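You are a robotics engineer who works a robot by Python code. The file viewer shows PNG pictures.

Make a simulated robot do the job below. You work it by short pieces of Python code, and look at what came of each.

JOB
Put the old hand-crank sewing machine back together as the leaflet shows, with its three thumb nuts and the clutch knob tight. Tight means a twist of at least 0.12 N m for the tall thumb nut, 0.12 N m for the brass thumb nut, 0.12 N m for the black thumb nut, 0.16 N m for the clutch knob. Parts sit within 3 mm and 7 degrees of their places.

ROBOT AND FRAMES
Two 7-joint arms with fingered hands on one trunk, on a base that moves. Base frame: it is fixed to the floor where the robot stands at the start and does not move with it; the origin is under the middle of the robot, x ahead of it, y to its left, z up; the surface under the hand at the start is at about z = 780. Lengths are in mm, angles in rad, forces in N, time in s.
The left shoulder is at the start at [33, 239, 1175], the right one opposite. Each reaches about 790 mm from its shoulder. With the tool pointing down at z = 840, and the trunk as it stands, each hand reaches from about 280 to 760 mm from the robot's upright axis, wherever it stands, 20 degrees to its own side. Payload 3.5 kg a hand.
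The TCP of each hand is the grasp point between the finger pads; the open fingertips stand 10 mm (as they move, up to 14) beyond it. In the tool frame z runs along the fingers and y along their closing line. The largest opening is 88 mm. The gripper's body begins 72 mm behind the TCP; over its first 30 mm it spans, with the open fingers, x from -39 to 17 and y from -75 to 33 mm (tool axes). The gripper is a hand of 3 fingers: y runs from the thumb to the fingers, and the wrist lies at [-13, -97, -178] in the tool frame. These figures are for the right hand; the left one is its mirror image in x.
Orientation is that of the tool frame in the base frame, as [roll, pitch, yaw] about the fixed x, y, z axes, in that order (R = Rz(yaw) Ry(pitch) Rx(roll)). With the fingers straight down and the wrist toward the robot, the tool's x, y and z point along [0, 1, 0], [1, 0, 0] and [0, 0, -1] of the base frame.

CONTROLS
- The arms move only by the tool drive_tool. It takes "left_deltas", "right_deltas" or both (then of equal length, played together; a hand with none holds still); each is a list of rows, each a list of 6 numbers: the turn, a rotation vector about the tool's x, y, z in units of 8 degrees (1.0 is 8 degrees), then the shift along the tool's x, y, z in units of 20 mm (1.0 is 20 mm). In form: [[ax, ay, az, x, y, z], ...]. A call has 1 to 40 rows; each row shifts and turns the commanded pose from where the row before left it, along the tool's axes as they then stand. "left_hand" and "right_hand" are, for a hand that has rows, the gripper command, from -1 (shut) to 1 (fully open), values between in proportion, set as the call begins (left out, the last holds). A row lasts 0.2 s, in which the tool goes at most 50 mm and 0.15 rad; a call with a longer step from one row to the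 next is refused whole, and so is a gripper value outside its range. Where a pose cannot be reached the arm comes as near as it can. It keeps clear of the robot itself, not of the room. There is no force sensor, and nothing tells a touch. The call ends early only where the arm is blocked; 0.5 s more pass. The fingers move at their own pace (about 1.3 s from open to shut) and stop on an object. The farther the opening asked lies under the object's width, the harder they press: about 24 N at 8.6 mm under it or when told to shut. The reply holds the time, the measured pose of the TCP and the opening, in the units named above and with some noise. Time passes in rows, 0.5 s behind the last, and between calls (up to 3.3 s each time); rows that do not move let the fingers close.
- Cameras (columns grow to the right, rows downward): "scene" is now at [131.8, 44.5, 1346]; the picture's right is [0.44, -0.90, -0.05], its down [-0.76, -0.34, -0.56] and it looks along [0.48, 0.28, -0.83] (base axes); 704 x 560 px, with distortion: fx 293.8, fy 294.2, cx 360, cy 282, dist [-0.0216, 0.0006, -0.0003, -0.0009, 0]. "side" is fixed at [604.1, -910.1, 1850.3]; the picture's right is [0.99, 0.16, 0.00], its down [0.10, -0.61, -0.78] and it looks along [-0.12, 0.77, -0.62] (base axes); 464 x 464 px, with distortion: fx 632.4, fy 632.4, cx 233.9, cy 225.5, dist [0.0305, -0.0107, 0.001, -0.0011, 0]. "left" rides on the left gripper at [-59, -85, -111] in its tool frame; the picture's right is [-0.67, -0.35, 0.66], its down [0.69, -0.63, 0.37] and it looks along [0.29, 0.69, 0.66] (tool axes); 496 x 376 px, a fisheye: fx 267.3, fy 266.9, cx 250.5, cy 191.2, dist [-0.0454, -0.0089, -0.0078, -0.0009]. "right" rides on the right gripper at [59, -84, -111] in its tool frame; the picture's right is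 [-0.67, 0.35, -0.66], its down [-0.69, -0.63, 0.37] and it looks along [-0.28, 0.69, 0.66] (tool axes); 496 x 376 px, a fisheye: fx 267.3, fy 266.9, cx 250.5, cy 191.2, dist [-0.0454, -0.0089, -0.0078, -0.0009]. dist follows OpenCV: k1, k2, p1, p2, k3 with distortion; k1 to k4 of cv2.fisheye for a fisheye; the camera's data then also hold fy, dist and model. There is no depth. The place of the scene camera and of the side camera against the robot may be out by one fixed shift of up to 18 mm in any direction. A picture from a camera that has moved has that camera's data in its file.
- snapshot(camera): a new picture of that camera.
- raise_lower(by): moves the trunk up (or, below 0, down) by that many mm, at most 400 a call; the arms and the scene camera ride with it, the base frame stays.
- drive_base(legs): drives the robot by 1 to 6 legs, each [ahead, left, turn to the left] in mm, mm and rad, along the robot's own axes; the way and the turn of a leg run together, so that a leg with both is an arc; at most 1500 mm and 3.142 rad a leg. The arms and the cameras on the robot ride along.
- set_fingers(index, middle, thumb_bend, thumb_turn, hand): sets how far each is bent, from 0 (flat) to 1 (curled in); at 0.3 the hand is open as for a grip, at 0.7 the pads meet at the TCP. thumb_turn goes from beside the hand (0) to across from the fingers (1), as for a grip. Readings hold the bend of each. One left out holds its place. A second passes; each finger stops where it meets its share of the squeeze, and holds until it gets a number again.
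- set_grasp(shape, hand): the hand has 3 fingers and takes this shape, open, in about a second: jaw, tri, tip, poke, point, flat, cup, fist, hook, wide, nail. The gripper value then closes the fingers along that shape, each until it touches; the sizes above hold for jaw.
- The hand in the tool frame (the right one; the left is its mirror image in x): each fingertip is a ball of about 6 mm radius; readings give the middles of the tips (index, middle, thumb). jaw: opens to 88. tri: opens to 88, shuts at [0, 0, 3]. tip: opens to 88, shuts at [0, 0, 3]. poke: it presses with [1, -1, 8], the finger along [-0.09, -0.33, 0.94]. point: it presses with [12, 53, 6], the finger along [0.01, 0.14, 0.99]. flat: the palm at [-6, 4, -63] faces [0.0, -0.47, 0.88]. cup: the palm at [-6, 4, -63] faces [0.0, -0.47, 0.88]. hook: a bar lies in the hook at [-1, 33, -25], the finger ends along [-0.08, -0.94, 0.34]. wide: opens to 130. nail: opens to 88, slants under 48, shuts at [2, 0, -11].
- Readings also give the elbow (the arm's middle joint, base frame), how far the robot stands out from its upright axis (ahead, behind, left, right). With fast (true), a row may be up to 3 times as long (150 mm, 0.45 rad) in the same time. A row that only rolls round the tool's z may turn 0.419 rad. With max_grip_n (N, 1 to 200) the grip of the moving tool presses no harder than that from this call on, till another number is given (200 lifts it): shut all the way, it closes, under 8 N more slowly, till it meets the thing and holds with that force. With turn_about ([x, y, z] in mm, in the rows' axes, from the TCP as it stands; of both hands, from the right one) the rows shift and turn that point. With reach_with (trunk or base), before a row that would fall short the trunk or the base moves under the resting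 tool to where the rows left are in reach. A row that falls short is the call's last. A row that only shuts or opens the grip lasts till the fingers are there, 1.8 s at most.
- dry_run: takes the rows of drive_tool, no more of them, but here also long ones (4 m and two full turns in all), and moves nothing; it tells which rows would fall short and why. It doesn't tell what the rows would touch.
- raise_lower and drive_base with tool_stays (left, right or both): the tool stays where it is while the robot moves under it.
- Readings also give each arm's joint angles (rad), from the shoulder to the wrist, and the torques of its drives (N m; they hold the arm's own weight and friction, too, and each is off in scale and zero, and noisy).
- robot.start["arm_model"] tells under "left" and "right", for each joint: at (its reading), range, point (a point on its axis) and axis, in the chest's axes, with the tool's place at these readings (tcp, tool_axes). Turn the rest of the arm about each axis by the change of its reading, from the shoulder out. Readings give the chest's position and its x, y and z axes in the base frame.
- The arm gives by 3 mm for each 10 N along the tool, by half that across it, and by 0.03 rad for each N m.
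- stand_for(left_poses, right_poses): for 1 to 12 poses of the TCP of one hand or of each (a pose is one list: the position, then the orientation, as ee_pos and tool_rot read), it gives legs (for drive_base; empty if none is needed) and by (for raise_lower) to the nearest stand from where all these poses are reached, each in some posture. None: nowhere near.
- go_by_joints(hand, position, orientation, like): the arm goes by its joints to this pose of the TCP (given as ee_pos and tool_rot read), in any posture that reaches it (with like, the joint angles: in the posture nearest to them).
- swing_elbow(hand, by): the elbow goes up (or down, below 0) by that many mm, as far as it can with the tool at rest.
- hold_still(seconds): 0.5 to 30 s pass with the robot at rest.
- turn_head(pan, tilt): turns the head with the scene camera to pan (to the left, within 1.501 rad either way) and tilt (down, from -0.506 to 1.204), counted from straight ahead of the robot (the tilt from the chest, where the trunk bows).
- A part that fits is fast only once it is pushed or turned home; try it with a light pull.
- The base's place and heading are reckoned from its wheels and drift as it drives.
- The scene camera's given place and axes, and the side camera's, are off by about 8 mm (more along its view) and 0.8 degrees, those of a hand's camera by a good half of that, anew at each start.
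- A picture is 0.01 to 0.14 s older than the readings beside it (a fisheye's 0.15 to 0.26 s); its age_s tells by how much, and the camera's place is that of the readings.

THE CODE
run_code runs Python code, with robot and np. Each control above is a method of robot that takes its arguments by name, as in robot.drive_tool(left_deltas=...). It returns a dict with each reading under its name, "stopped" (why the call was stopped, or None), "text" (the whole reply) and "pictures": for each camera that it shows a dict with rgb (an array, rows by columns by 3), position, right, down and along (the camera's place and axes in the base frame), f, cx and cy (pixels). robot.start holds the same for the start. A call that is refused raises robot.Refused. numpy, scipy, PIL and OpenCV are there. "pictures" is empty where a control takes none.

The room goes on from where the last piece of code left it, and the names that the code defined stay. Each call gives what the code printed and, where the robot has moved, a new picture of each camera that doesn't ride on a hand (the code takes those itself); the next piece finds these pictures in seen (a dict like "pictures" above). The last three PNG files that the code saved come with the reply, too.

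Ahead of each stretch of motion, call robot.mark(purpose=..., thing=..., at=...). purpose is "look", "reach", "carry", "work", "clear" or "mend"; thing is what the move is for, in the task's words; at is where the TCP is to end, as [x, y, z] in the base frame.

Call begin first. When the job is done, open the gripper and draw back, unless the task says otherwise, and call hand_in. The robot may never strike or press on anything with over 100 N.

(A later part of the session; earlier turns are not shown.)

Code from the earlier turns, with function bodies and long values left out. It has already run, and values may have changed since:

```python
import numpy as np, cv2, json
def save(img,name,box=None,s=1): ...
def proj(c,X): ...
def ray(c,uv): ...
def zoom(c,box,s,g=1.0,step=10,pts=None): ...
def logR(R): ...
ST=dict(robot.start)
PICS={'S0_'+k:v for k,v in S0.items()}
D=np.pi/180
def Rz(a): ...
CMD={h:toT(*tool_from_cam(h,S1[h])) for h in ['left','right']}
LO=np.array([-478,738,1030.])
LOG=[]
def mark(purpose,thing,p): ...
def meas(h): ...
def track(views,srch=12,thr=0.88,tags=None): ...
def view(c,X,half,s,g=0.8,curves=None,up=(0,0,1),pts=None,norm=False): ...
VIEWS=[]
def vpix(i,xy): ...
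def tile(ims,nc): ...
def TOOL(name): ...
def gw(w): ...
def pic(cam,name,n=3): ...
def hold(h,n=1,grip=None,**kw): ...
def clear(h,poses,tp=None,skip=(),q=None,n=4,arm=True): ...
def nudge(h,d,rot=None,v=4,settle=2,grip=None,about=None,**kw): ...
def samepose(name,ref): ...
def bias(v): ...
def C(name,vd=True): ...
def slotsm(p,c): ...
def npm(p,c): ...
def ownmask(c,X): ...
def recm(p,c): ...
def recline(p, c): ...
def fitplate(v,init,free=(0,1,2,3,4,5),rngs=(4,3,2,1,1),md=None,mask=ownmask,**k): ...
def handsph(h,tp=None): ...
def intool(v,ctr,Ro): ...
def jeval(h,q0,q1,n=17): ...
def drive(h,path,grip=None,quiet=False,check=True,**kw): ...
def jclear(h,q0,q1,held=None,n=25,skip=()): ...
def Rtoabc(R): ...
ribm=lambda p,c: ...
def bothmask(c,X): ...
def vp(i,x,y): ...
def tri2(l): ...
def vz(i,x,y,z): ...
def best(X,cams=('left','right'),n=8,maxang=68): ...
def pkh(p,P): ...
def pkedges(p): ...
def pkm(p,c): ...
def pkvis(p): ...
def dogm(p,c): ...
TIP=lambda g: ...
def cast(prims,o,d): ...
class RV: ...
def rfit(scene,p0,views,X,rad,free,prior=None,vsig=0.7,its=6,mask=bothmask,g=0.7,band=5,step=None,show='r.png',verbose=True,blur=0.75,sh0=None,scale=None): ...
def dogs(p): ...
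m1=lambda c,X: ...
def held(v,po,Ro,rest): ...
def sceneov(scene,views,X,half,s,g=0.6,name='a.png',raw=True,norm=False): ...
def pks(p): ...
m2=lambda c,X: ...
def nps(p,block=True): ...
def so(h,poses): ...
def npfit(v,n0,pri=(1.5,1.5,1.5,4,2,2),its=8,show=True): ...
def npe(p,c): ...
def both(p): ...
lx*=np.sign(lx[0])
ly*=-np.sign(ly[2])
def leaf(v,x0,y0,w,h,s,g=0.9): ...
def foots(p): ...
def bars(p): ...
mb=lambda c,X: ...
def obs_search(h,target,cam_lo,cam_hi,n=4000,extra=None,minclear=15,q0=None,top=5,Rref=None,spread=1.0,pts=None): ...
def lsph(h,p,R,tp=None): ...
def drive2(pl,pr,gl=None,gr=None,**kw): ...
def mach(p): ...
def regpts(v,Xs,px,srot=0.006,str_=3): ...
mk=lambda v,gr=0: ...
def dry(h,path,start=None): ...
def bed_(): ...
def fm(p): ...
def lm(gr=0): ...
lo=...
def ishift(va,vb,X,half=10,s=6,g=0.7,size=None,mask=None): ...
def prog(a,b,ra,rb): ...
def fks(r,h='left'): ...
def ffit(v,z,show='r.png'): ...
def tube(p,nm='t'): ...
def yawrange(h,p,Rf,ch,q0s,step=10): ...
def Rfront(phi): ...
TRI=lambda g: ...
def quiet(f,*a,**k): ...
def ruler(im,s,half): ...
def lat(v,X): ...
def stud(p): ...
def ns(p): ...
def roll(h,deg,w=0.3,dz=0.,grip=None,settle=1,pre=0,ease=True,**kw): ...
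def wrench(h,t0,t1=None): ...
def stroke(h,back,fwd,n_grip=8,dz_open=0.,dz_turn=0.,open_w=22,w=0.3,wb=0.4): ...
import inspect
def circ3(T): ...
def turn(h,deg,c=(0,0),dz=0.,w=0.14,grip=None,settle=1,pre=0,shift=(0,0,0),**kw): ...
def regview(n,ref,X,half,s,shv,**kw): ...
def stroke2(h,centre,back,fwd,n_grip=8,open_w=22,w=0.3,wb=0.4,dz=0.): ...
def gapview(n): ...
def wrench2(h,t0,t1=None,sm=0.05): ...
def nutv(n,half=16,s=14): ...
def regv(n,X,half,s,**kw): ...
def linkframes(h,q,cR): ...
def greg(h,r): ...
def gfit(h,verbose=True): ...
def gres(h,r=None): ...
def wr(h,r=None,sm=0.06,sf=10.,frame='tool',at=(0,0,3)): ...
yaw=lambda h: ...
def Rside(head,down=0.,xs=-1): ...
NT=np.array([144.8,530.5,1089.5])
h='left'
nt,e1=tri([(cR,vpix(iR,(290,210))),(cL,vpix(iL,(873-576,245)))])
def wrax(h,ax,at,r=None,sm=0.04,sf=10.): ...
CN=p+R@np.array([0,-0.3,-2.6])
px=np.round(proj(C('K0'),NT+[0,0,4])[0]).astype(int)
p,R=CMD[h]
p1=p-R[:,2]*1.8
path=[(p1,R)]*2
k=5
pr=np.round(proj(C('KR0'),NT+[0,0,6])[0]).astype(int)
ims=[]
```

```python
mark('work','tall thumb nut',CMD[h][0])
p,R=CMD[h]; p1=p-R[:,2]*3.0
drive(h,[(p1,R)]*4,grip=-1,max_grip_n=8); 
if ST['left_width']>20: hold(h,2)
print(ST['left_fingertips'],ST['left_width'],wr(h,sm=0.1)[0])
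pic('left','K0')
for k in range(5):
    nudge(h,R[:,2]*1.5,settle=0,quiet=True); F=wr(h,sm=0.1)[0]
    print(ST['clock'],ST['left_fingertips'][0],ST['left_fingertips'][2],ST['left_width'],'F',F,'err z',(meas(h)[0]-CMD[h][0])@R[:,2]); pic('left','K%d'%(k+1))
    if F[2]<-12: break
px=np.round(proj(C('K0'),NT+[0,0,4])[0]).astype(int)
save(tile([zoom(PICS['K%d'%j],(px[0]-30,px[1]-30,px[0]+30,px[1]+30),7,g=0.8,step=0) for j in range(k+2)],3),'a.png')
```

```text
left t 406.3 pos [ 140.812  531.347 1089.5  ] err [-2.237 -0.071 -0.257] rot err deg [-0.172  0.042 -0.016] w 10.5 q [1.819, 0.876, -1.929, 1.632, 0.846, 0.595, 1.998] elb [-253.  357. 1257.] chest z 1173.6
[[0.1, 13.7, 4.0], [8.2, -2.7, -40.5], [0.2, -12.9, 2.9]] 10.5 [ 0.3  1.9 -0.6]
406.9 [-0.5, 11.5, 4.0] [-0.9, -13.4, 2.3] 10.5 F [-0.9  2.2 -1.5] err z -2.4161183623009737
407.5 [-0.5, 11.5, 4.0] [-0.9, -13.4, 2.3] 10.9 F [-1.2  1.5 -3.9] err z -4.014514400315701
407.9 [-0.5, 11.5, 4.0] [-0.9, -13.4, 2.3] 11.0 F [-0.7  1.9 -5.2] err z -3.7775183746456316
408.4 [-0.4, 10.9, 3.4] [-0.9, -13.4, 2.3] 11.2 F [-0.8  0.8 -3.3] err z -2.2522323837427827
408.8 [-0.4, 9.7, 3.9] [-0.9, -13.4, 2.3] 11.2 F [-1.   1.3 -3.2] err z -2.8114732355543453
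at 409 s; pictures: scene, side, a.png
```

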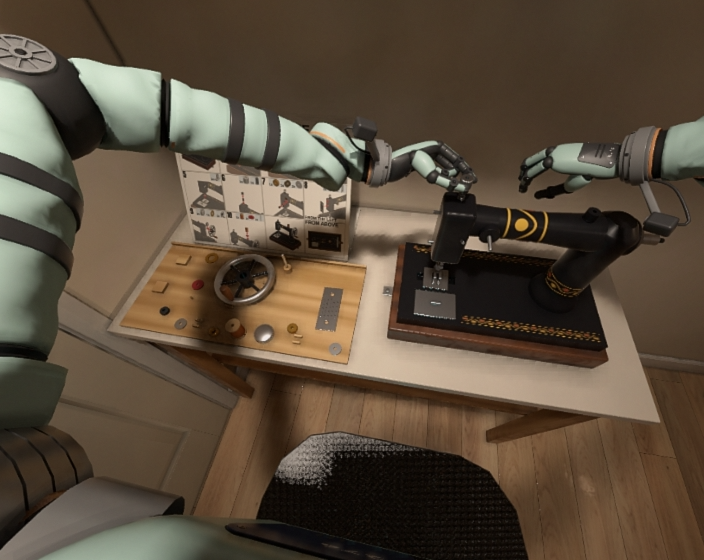

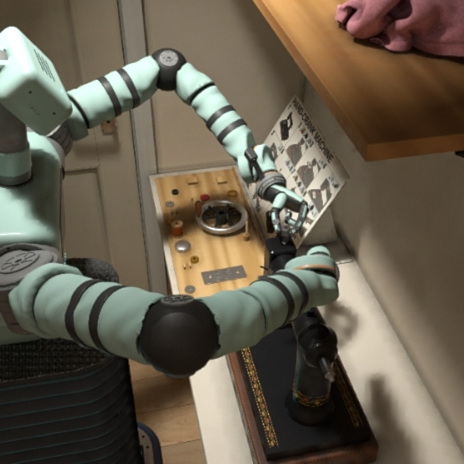

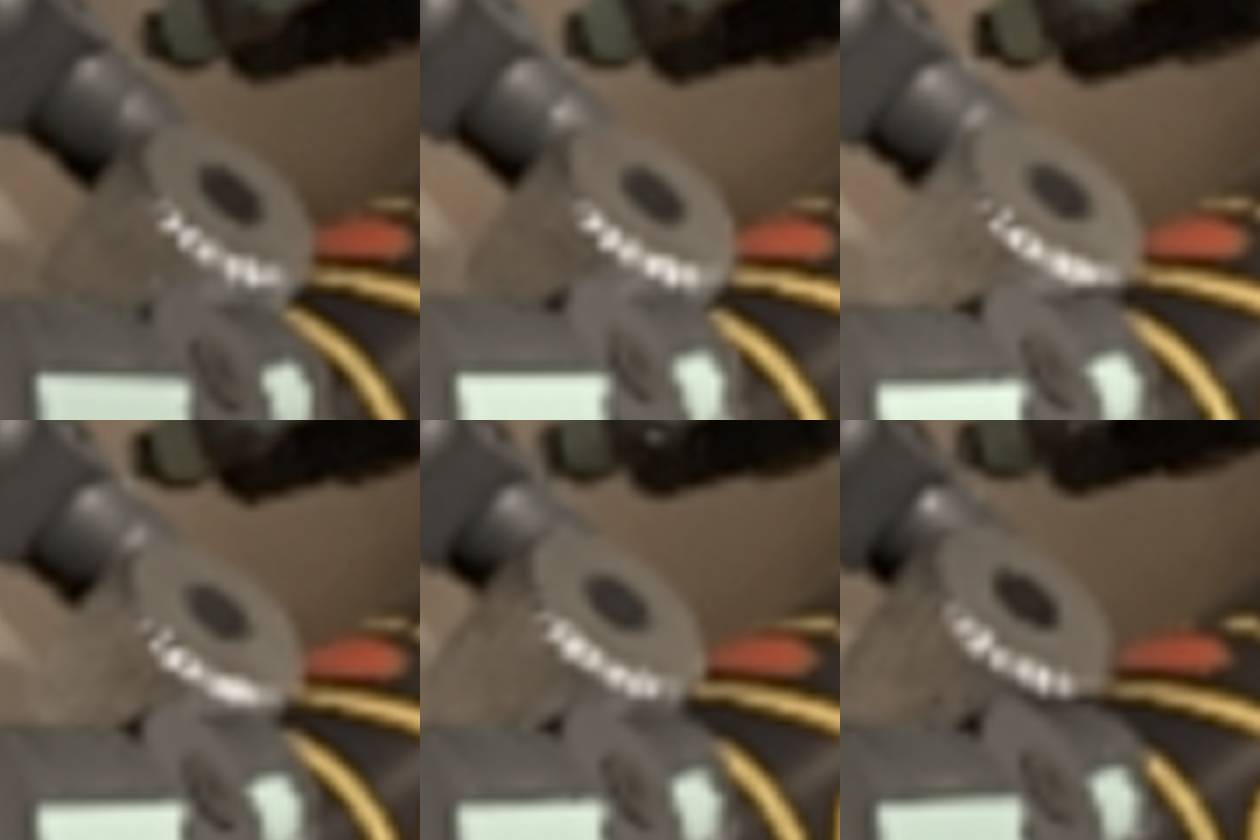

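```python
pic('right','R78'); samepose('R78','R52'); pic('left','L106')
save(tile([ruler(view(n,NT,24,12,norm=99.5),12,24) for n in ['R78','L106']],2),'a.png')
for hh,c,r in LOG[-16:]: print(r['clock'],r['left_width'],r['left_bend'],r['left_fingertips'][0],r['left_fingertips'][2],wr('left',r,sm=0.1)[0])
```

```text
390.3 23.1 [0.59, 0.59, 0.59, 1.0] [-7.7, 18.3, 3.8] [0.4, -17.6, 3.6] [ 0.1  0.4 -0.1]
391.6 23.1 [0.59, 0.59, 0.59, 1.0] [-7.7, 18.3, 3.8] [0.4, -17.6, 3.6] [-0.   0.3 -0.1]
396.5 34.7 [0.55, 0.93, 0.54, 1.0] [-1.0, 22.3, 3.3] [-0.9, -22.7, 2.2] [ 0.6 -0.9 -1.5]
398.0 15.8 [0.69, 0.98, 0.63, 1.0] [-0.7, 9.8, 2.1] [-0.6, -11.5, 1.4] [-0.6 -1.5  3.6]
398.7 15.8 [0.68, 1.0, 0.63, 1.0] [-0.7, 9.8, 2.1] [-0.1, -11.3, 2.1] [-0.6 -1.   2. ]
399.5 14.9 [0.7, 1.0, 0.64, 1.0] [-0.8, 9.2, 2.4] [-0.8, -8.4, 0.6] [-0.6 -2.5  4.9]
400.4 12.4 [0.69, 1.0, 0.65, 1.0] [-1.9, 8.9, 1.7] [0.1, -9.5, 2.6] [-0.3  0.1  8.2]
401.2 12.8 [0.68, 1.0, 0.65, 1.0] [-1.1, 9.1, 2.0] [-1.4, -10.3, 2.1] [-2.4  2.   7.4]
403.0 9.4 [0.71, 1.0, 0.67, 1.0] [-1.0, 6.4, 0.9] [-0.7, -5.9, 1.3] [ 0.   0.3 18.5]
405.0 34.9 [0.53, 0.93, 0.54, 1.0] [-0.3, 23.6, 3.6] [0.3, -25.4, 2.6] [-0.1 -0.4 -0.5]
406.3 10.5 [0.61, 0.93, 0.65, 1.0] [0.1, 13.7, 4.0] [0.2, -12.9, 2.9] [ 0.3  1.9 -0.6]
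406.9 10.5 [0.63, 0.97, 0.63, 1.0] [-0.5, 11.5, 4.0] [-0.9, -13.4, 2.3] [-0.9  2.2 -1.5]
407.5 10.9 [0.63, 1.0, 0.63, 1.0] [-0.5, 11.5, 4.0] [-0.9, -13.4, 2.3] [-1.2  1.5 -3.9]
407.9 11.0 [0.63, 1.0, 0.63, 1.0] [-0.5, 11.5, 4.0] [-0.9, -13.4, 2.3] [-0.7  1.9 -5.2]
408.4 11.2 [0.65, 1.0, 0.63, 1.0] [-0.4, 10.9, 3.4] [-0.9, -13.4, 2.3] [-0.8  0.8 -3.3]
408.8 11.2 [0.65, 1.0, 0.63, 1.0] [-0.4, 9.7, 3.9] [-0.9, -13.4, 2.3] [-1.   1.3 -3.2]
at 409 s; pictures: a.png
```

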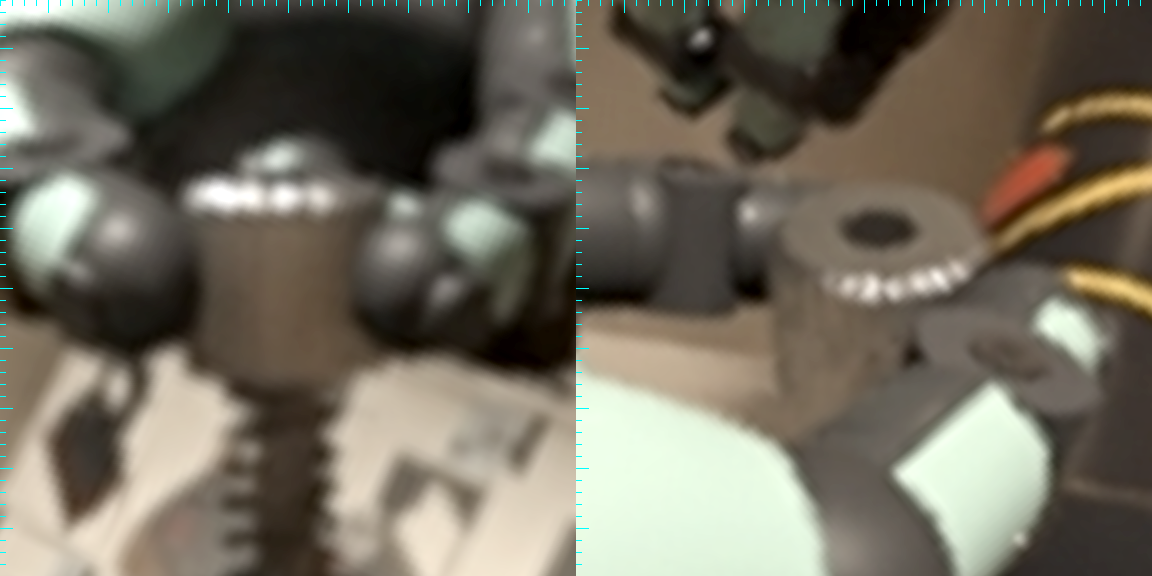

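```python
def nut_in_tool(vL,seed,s=12,half=10):
    """centre of the dark bore in the left picture -> tool point on the nut's top plane"""
    im=view(vL,seed,half,s,norm=99.5).astype(float).mean(2); i=len(VIEWS)-1
    g=cv2.GaussianBlur(im,(0,0),s*1.2); m=np.zeros_like(g,bool); m[s*4:-s*4,s*4:-s*4]=1
    y,x=np.unravel_index(np.where(m,g,1e9).argmin(),g.shape); c=VIEWS[i][0]; d=ray(c,vpix(i,(x,y)))[0]; p,R=TOOL(vL)
    t=((p[2]+8.9+0)-c['position'][2])/d[2]; return R.T@(c['position']+t*d-[0,0,7.1]-p),(x,y)
for v in ['L105','K0','K1','K2','K3','K4','K5','L106']: print(v,nut_in_tool(v,nt))
```

```text
L105 (array([-1.498, -3.142, -1.608]), (np.int64(123), np.int64(139)))
K0 (array([-1.954, -3.087,  0.561]), (np.int64(120), np.int64(130)))
K1 (array([-1.999, -3.08 ,  0.807]), (np.int64(127), np.int64(137)))
K2 (array([-3.424, 12.788,  7.328]), (np.int64(48), np.int64(48)))
K3 (array([-1.658, -3.048, -0.82 ]), (np.int64(127), np.int64(129)))
K4 (array([-1.287, -2.289, -2.575]), (np.int64(126), np.int64(134)))
K5 (array([-1.076, -2.155, -3.544]), (np.int64(126), np.int64(139)))
L106 (array([-1.076, -2.155, -3.544]), (np.int64(126), np.int64(139)))
at 409 s; pictures: none, as the robot has not moved
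```

```python
p,R=CMD[h]; p1=p-R[:,2]*6.6
drive(h,[(p,R),((p+p1)/2,R),(p1,R),(p1,R)],grip=gw(19),quiet=True); pic('left','K0'); print(nut_in_tool('K0',nt),ST['left_fingertips'])
CN=p1+R@np.array([0,0,2.0])
path=[]
for a in (4,11,18,22):
    Q=Rz(-a*D); path.append((CN+Q@(p1-CN),Q@R))
clear(h,path,tp=TIP(26),skip=('topstud',)); print(dry(h,path))
```

```text
(array([-1.635, -2.389, -0.918]), (np.int64(120), np.int64(134))) [[0.5, 16.2, 4.5], [7.3, -3.9, -40.5], [-0.1, -16.3, 3.0]]
clear: [('head', (24.3, 'middle', 0)), ('arm', (37.0, 'index', 3)), ('pinhi', (48.0, 'thumb', 1)), ('tenboss', (60.6, 'index', 3))] | IK fail [] q end [ 1.843  0.631 -2.071  1.157  0.334  1.269  2.147] mg 0.49
every row is in reach
at 411 s; pictures: scene, side
```

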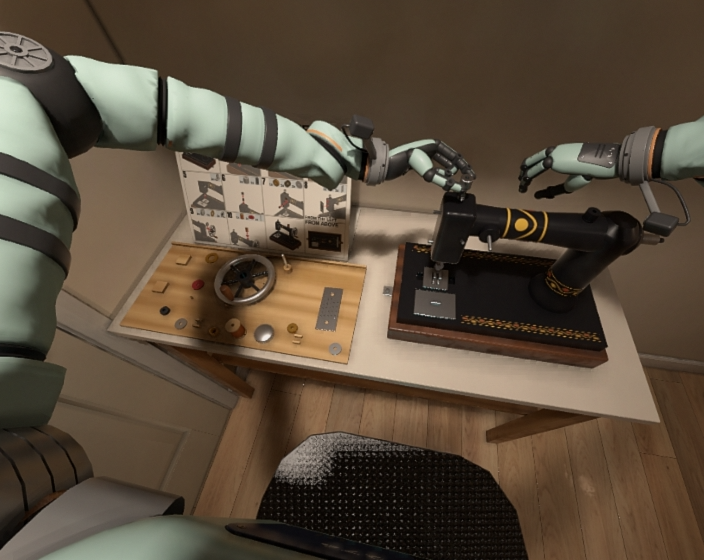

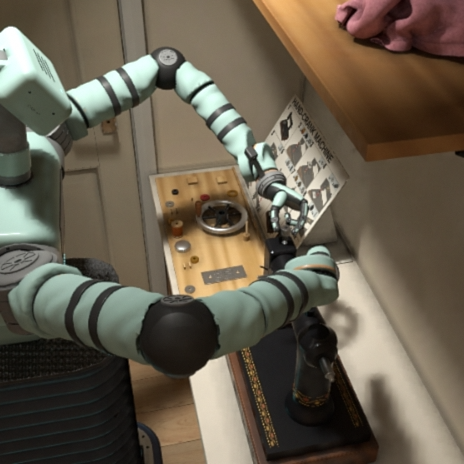

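```python
p1=p1-R[:,2]*0.7
drive(h,[(p1,R)]*3,grip=-1,max_grip_n=200); pic('left','K1'); pic('right','KR1'); samepose('KR1','R52'); print(nut_in_tool('K1',nt),ST['left_fingertips'],ST['left_bend'],wr(h,sm=0.1))
save(tile([ruler(view(n,NT,24,12,norm=99.5),12,24) for n in ['KR1','K1']],2),'a.png')
```

```text
left t 411.9 pos [ 144.77   529.653 1089.9  ] err [ 1.544 -1.679  0.184] rot err deg [-0.073  0.311  0.044] w 9.4 q [1.815, 0.873, -1.923, 1.632, 0.852, 0.588, 1.998] elb [-247.  359. 1256.] chest z 1174.7
(array([-1.107, -2.662, -3.351]), (np.int64(106), np.int64(130))) [[-0.7, 11.1, 1.7], [6.9, -2.5, -45.7], [-0.2, -12.6, 1.8]] [0.65, 0.98, 0.65, 1.0] (array([0.4, 0.2, 4.9]), array([-0.043, -0.005,  0.026]), 0.077)
at 412 s; pictures: scene, side, a.png
```

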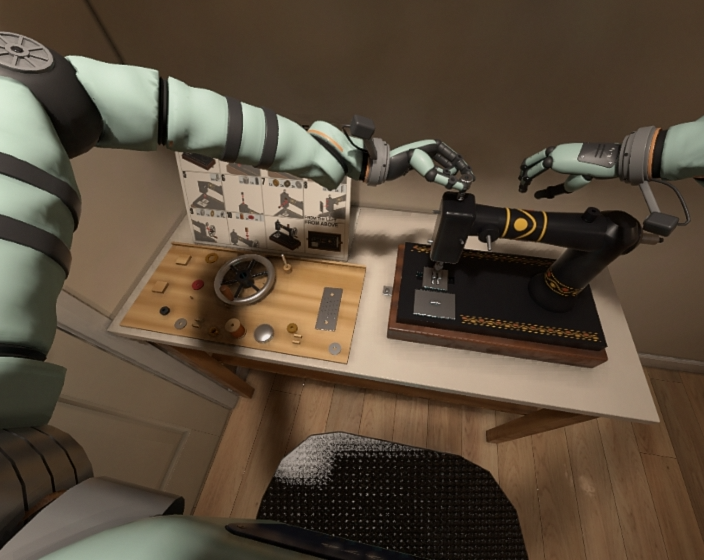

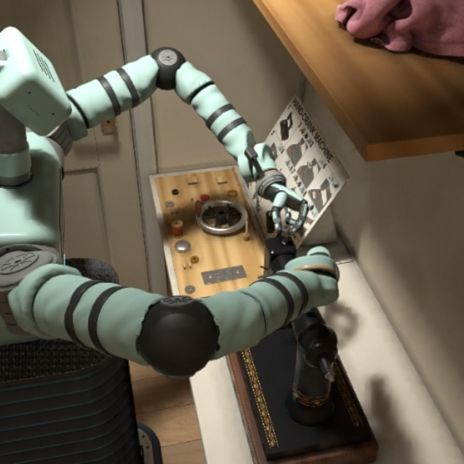

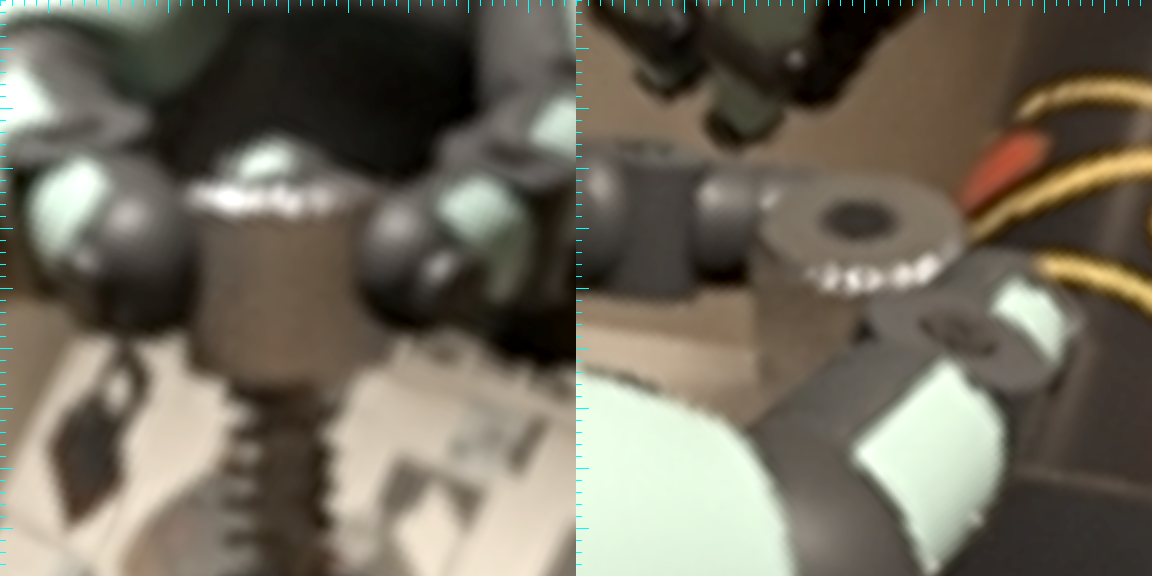

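```python
p2=p1-R[:,2]*2.2
path=[(p2,R)]
for a in (5,12,19,22):
    Q=Rz(-a*D); path.append((CN+Q@(p2-CN),Q@R))
drive(h,path); pic('left','K2'); pic('right','KR2'); samepose('KR2','R52'); print(nut_in_tool('K2',nt),ST['left_fingertips'],ST['left_bend'],wr(h,sm=0.1),wrax(h,[0,0,1],[0,0,0]))
save(tile([ruler(view(n,NT,24,12,norm=99.5),12,24) for n in ['KR2','K2']],2),'a.png')
```

```text
left t 413.3 pos [ 141.667  531.347 1089.3  ] err [-0.725 -2.388 -0.873] rot err deg [0.04  0.241 0.266] w 8.7 q [1.848, 0.641, -2.066, 1.169, 0.33, 1.258, 2.154] elb [-189.  380. 1249.] chest z 1174.5
(array([-3.056,  8.849,  5.517]), (np.int64(48), np.int64(48))) [[-0.7, 11.1, 1.7], [7.0, -1.0, -49.0], [-1.7, -12.1, 3.1]] [0.65, 1.0, 0.65, 1.0] (array([0.3, 4.1, 4.1]), array([-0.026,  0.006,  0.065]), 0.07) (array([ 5.7, -0.2, -1.1]), 0.027, 0.256)
at 413 s; pictures: scene, side, a.png
```

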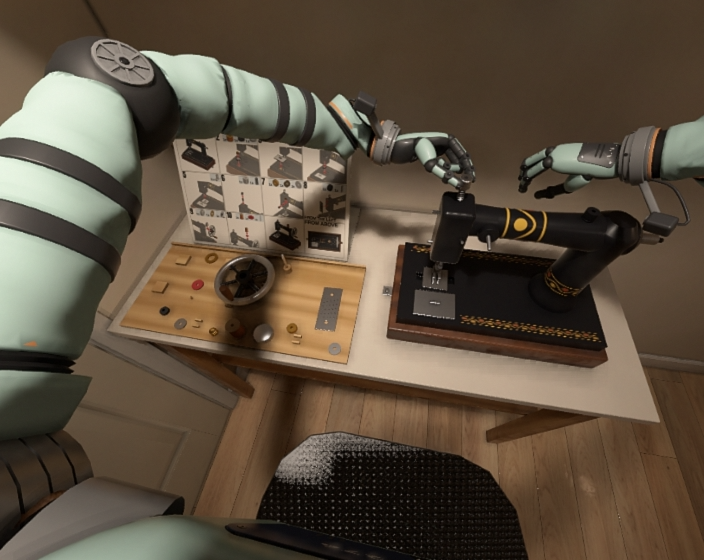

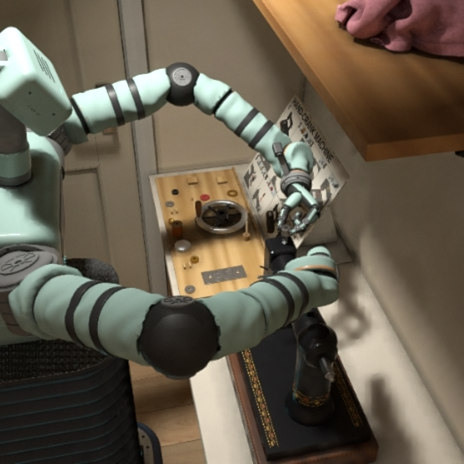

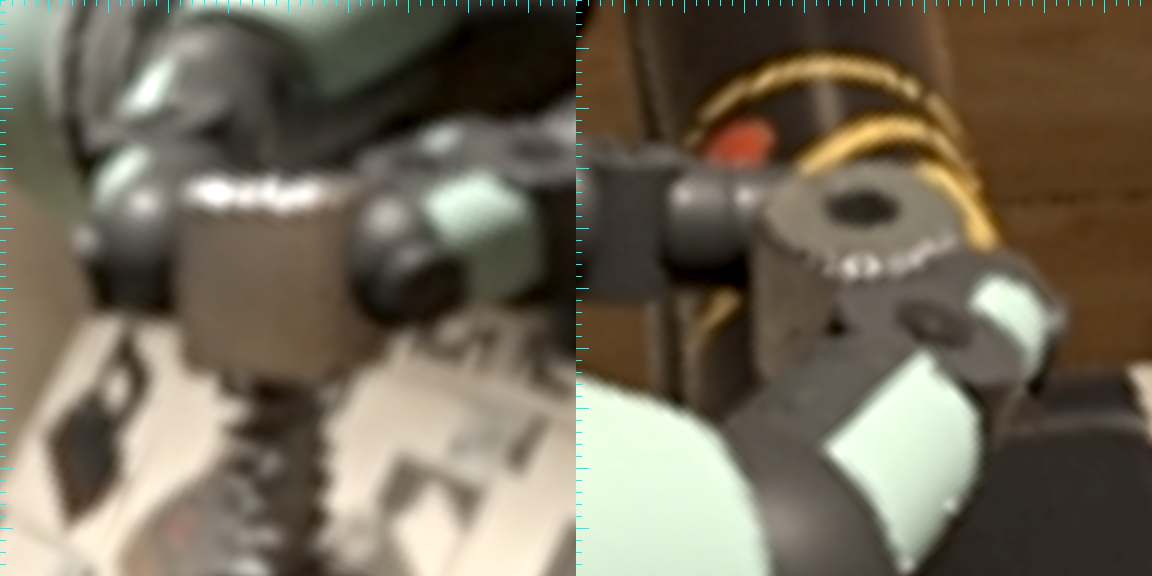

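```python
pic('left','K2',n=8); pic('right','KR2',n=8); samepose('KR2','R52')
for k in range(3,7):
    nudge(h,[0,0,0],rot=[0,0,-3.5],about=CN,settle=1,quiet=True)
    print(ST['clock'],ST['left_fingertips'][0],ST['left_fingertips'][2],ST['left_width'],wr(h,sm=0.1)[0],wrax(h,[0,0,1],[0,0,0])[1:]); pic('left','K%d'%k,n=8); pic('right','KR%d'%k,n=8); samepose('KR%d'%k,'R52')
px=np.round(proj(C('K2'),NT+[0,0,4])[0]).astype(int)
save(tile([zoom(PICS['K%d'%j],(px[0]-24,px[1]-24,px[0]+24,px[1]+24),9,g=0.8,step=0) for j in range(2,7)],3),'a.png')
save(tile([view('KR%d'%k,NT,20,11,norm=99.5) for k in range(2,7)],3),'b.png')
```

```text
414.2 [-0.7, 11.1, 1.7] [-1.7, -12.1, 3.1] 8.7 [1.8 4.2 2.8] (0.18, 0.265)
415.2 [-0.7, 11.1, 1.7] [-0.1, -10.9, 2.2] 8.8 [ 1.2  2.9 -1.7] (0.22, 0.279)
415.8 [-0.7, 11.1, 1.7] [-0.1, -10.9, 2.2] 8.8 [ 1.9  2.  -4.1] (0.307, 0.287)
416.7 [-0.7, 11.1, 1.7] [-0.1, -10.9, 2.2] 9.0 [-0.3  3.5 -4.6] (0.091, 0.296)
at 417 s; pictures: scene, side, a.png, b.png
```

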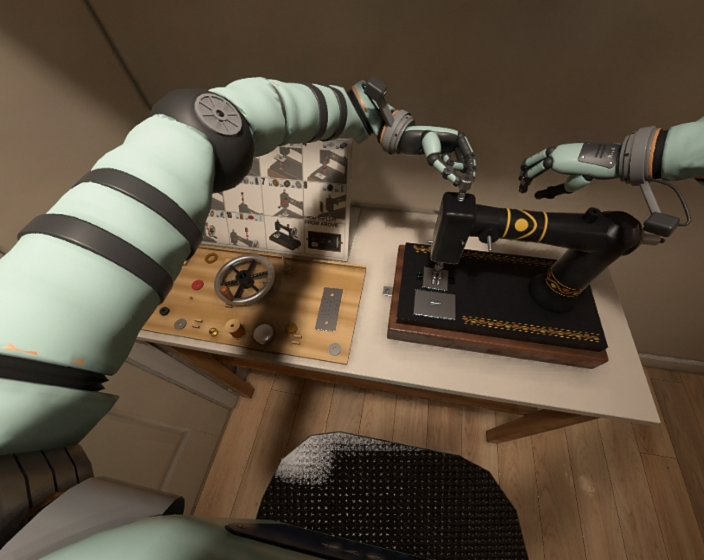

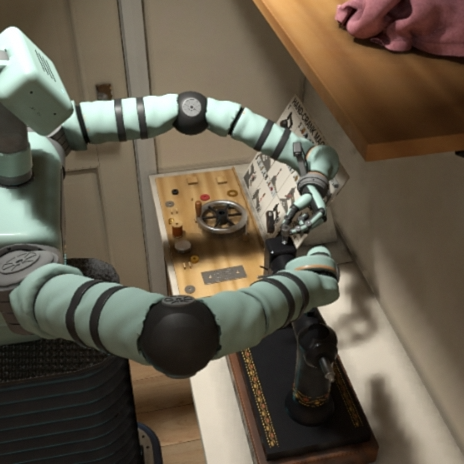

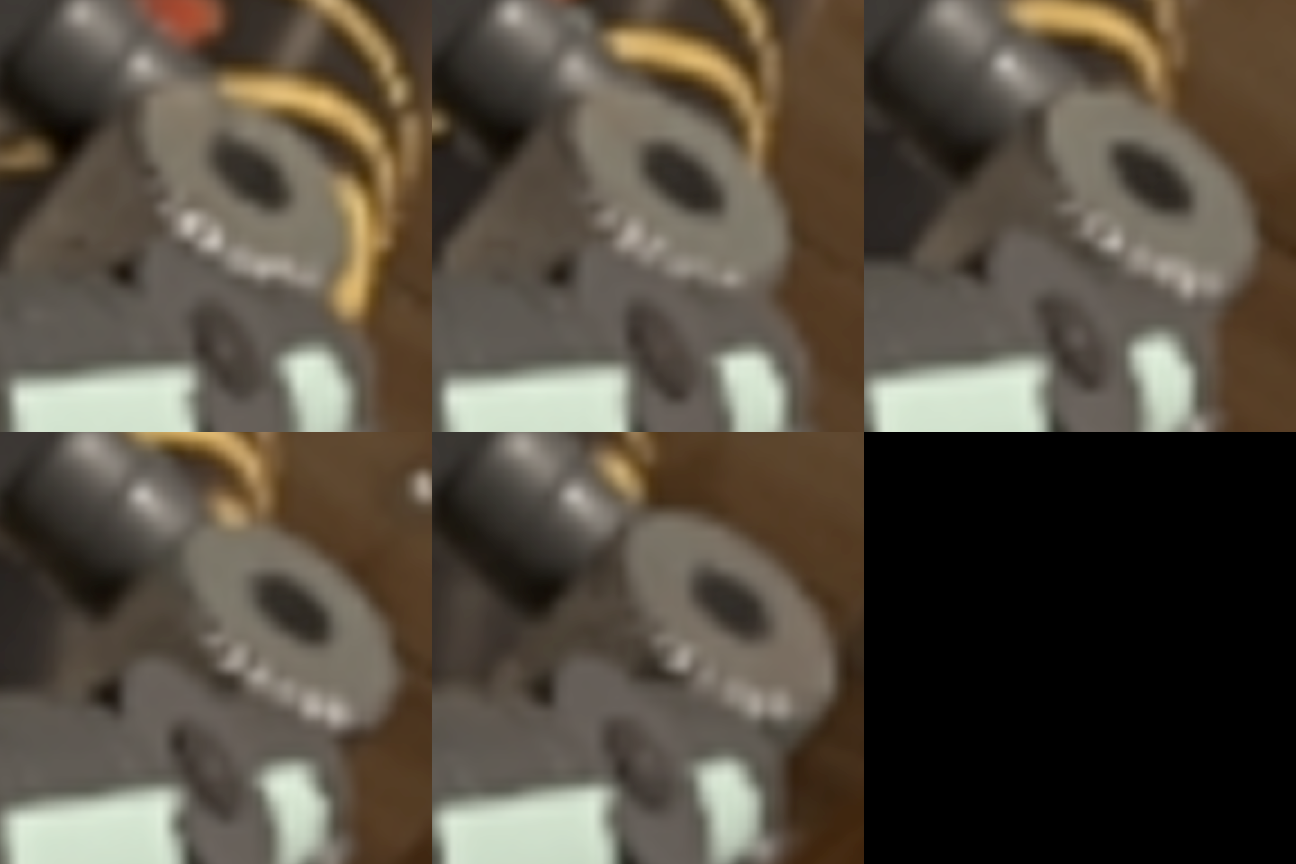

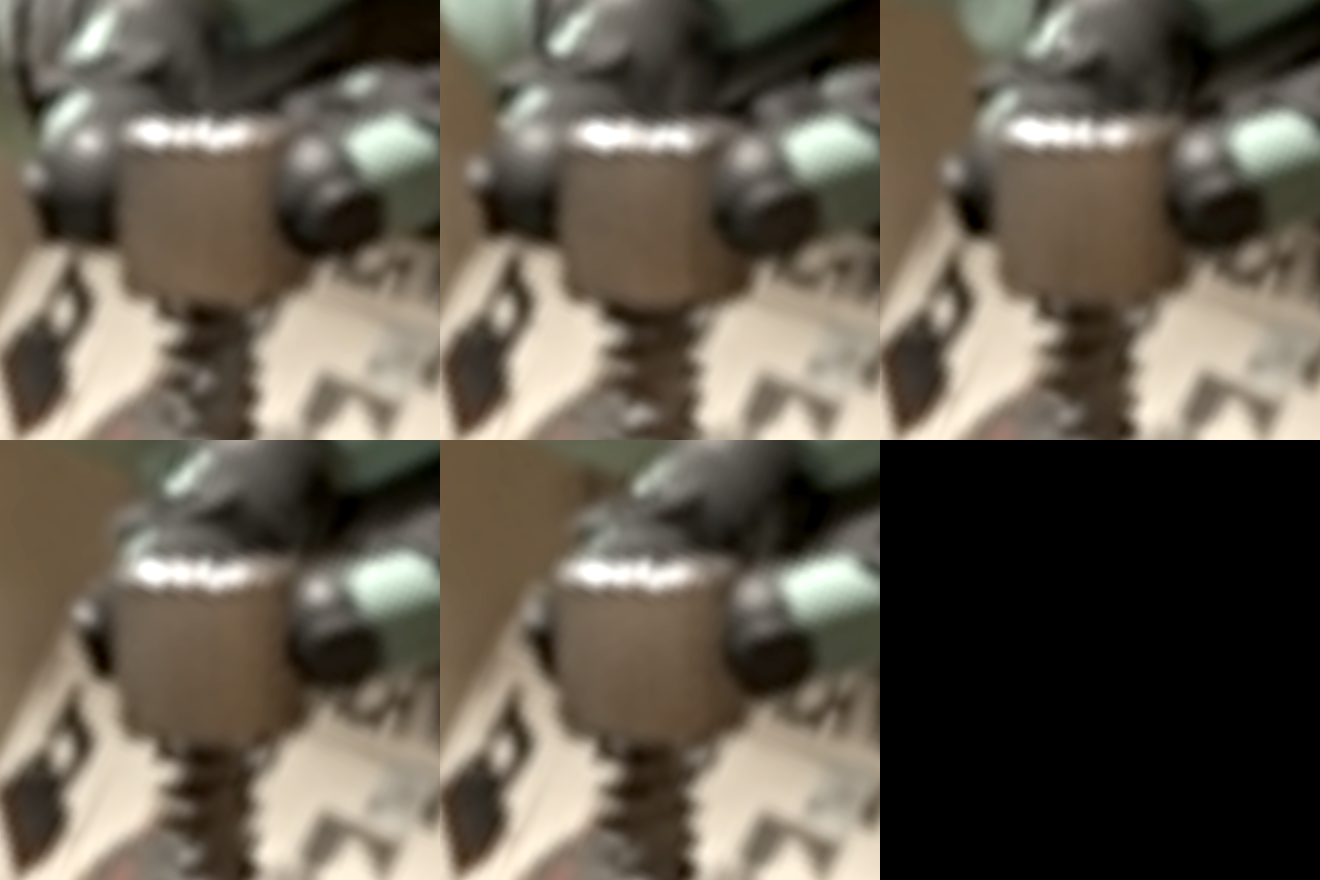

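```python
mark('clear','tall thumb nut',CMD[h][0])
hold(h,2,grip=gw(36))
print(lo,lx,ly)
Xl=lo+lx*265+ly*150; print(Xl,best(Xl,n=10))
```

```text
left t 418.2 pos [ 140.916  534.191 1089.4  ] err [-2.433 -0.215 -0.773] rot err deg [-0.109  0.357  0.309] w 38.9 q [1.778, 0.429, -2.073, 0.731, 0.031, 1.754, 2.096] elb [-132.  386. 1207.] chest z 1174.0
18.333333333333332 [ 1.     0.005 -0.   ] [ 0.002 -0.507 -0.862]
[ 283.678  -56.431 -111.002] [(1177, 'L12', 55, array([ 65., 393., 954.])), (1178, 'L13', 55, array([ 64., 392., 955.])), (1182, 'L11', 55, array([ 65., 392., 961.])), (1190, 'L10', 54, array([ 66., 391., 970.])), (1194, 'L9', 55, array([ 63., 388., 975.])), (1197, 'L14', 54, array([ 63., 393., 977.])), (1223, 'L68', 52, array([  9., 598., 885.])), (1224, 'L69', 53, array([ 10., 603., 883.])), (1226, 'L70', 53, array([  7., 602., 885.])), (1226, 'L71', 53, array([  7., 602., 885.]))]
at 418 s; pictures: scene, side
```

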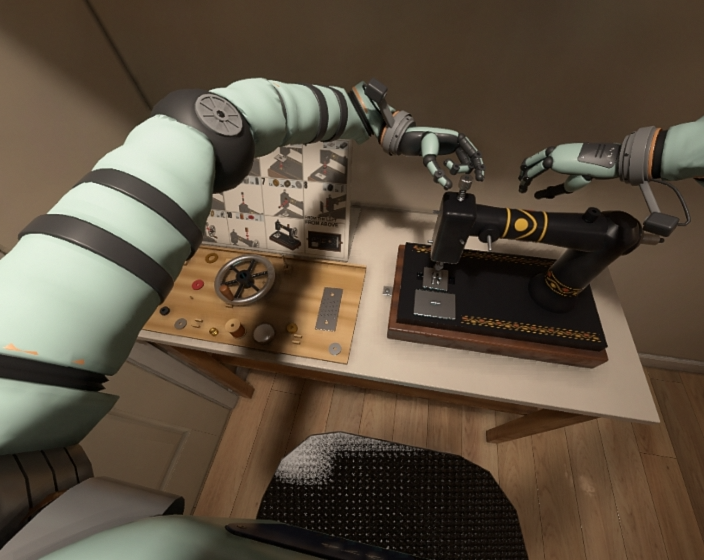

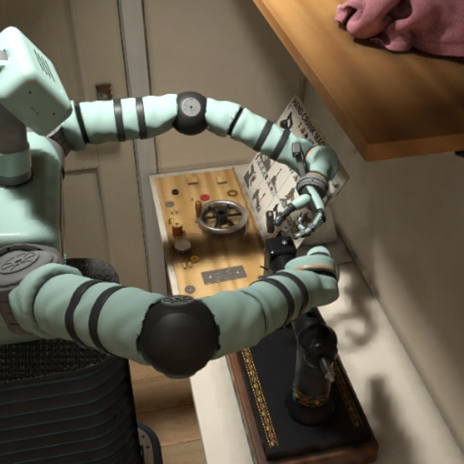

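```python
print(LO); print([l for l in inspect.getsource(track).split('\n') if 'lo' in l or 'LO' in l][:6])
lo=LO.copy()
Xl=lo+lx*265+ly*190; b=best(Xl,n=10); print(Xl,b)
save(tile([leaf(v[1],200,125,230,125,4) for v in b[:4]],2),'a.png')
```

```text
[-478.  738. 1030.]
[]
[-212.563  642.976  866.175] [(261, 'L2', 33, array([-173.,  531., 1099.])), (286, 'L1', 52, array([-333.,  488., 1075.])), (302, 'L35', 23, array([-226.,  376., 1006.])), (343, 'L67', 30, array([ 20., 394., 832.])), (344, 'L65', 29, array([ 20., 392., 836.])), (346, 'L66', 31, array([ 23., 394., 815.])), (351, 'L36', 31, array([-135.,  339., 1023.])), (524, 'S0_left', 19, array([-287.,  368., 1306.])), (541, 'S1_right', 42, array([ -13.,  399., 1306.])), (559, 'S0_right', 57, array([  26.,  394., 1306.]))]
at 418 s; pictures: a.png
```

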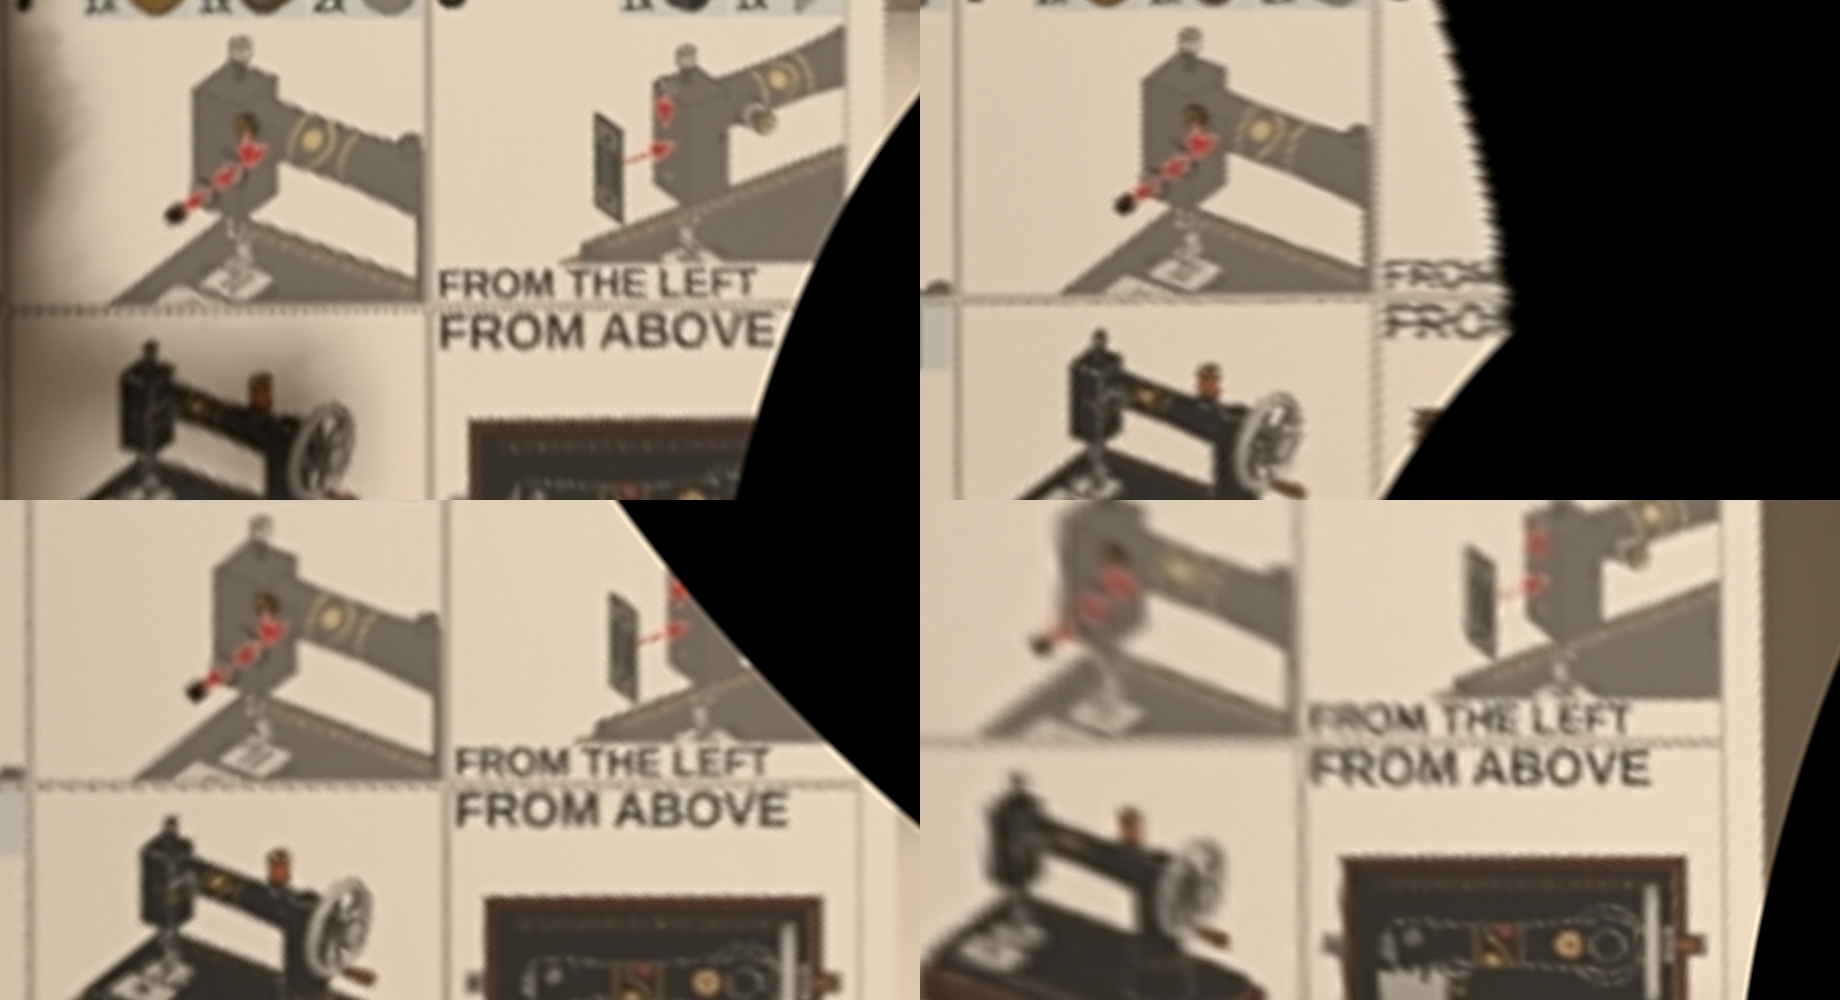

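```python
save(tile([leaf(v,200,105,112,100,8) for v in ['L2','L35']],2),'a.png')
P={'disc1':(-38.7,359.2,790),'disc2':(-386.1,356.1,790),'tspring':(-301,352,793),'brass':(-137,390,795)}
ims=[]
for k,X_ in P.items():
    b=best(X_,n=4); print(k,b)
    ims+=[ruler(view(v[1],X_,22,8,norm=99.8),8,22) for v in b]
save(tile(ims,4),'b.png')
```

```text
disc1 [(75, 'L66', 50, array([ 23., 394., 815.])), (80, 'L67', 53, array([ 20., 394., 832.])), (82, 'L65', 52, array([ 20., 392., 836.])), (203, 'L8', 56, array([-142.,  488.,  908.]))]
disc2 [(141, 'L22', 40, array([-362.,  343.,  928.])), (144, 'L21', 41, array([-368.,  342.,  932.])), (146, 'L19', 53, array([-394.,  348.,  935.])), (160, 'L79', 36, array([-297.,  387.,  919.]))]
tspring [(131, 'L79', 56, array([-297.,  387.,  919.])), (131, 'L80', 56, array([-297.,  386.,  920.])), (148, 'L87', 23, array([-211.,  355.,  910.])), (151, 'L78', 55, array([-299.,  383.,  941.]))]
brass [(161, 'L66', 22, array([ 23., 394., 815.])), (161, 'L67', 22, array([ 20., 394., 832.])), (163, 'L65', 22, array([ 20., 392., 836.])), (171, 'L15', 31, array([-243.,  413.,  928.]))]
at 418 s; pictures: a.png, b.png
```

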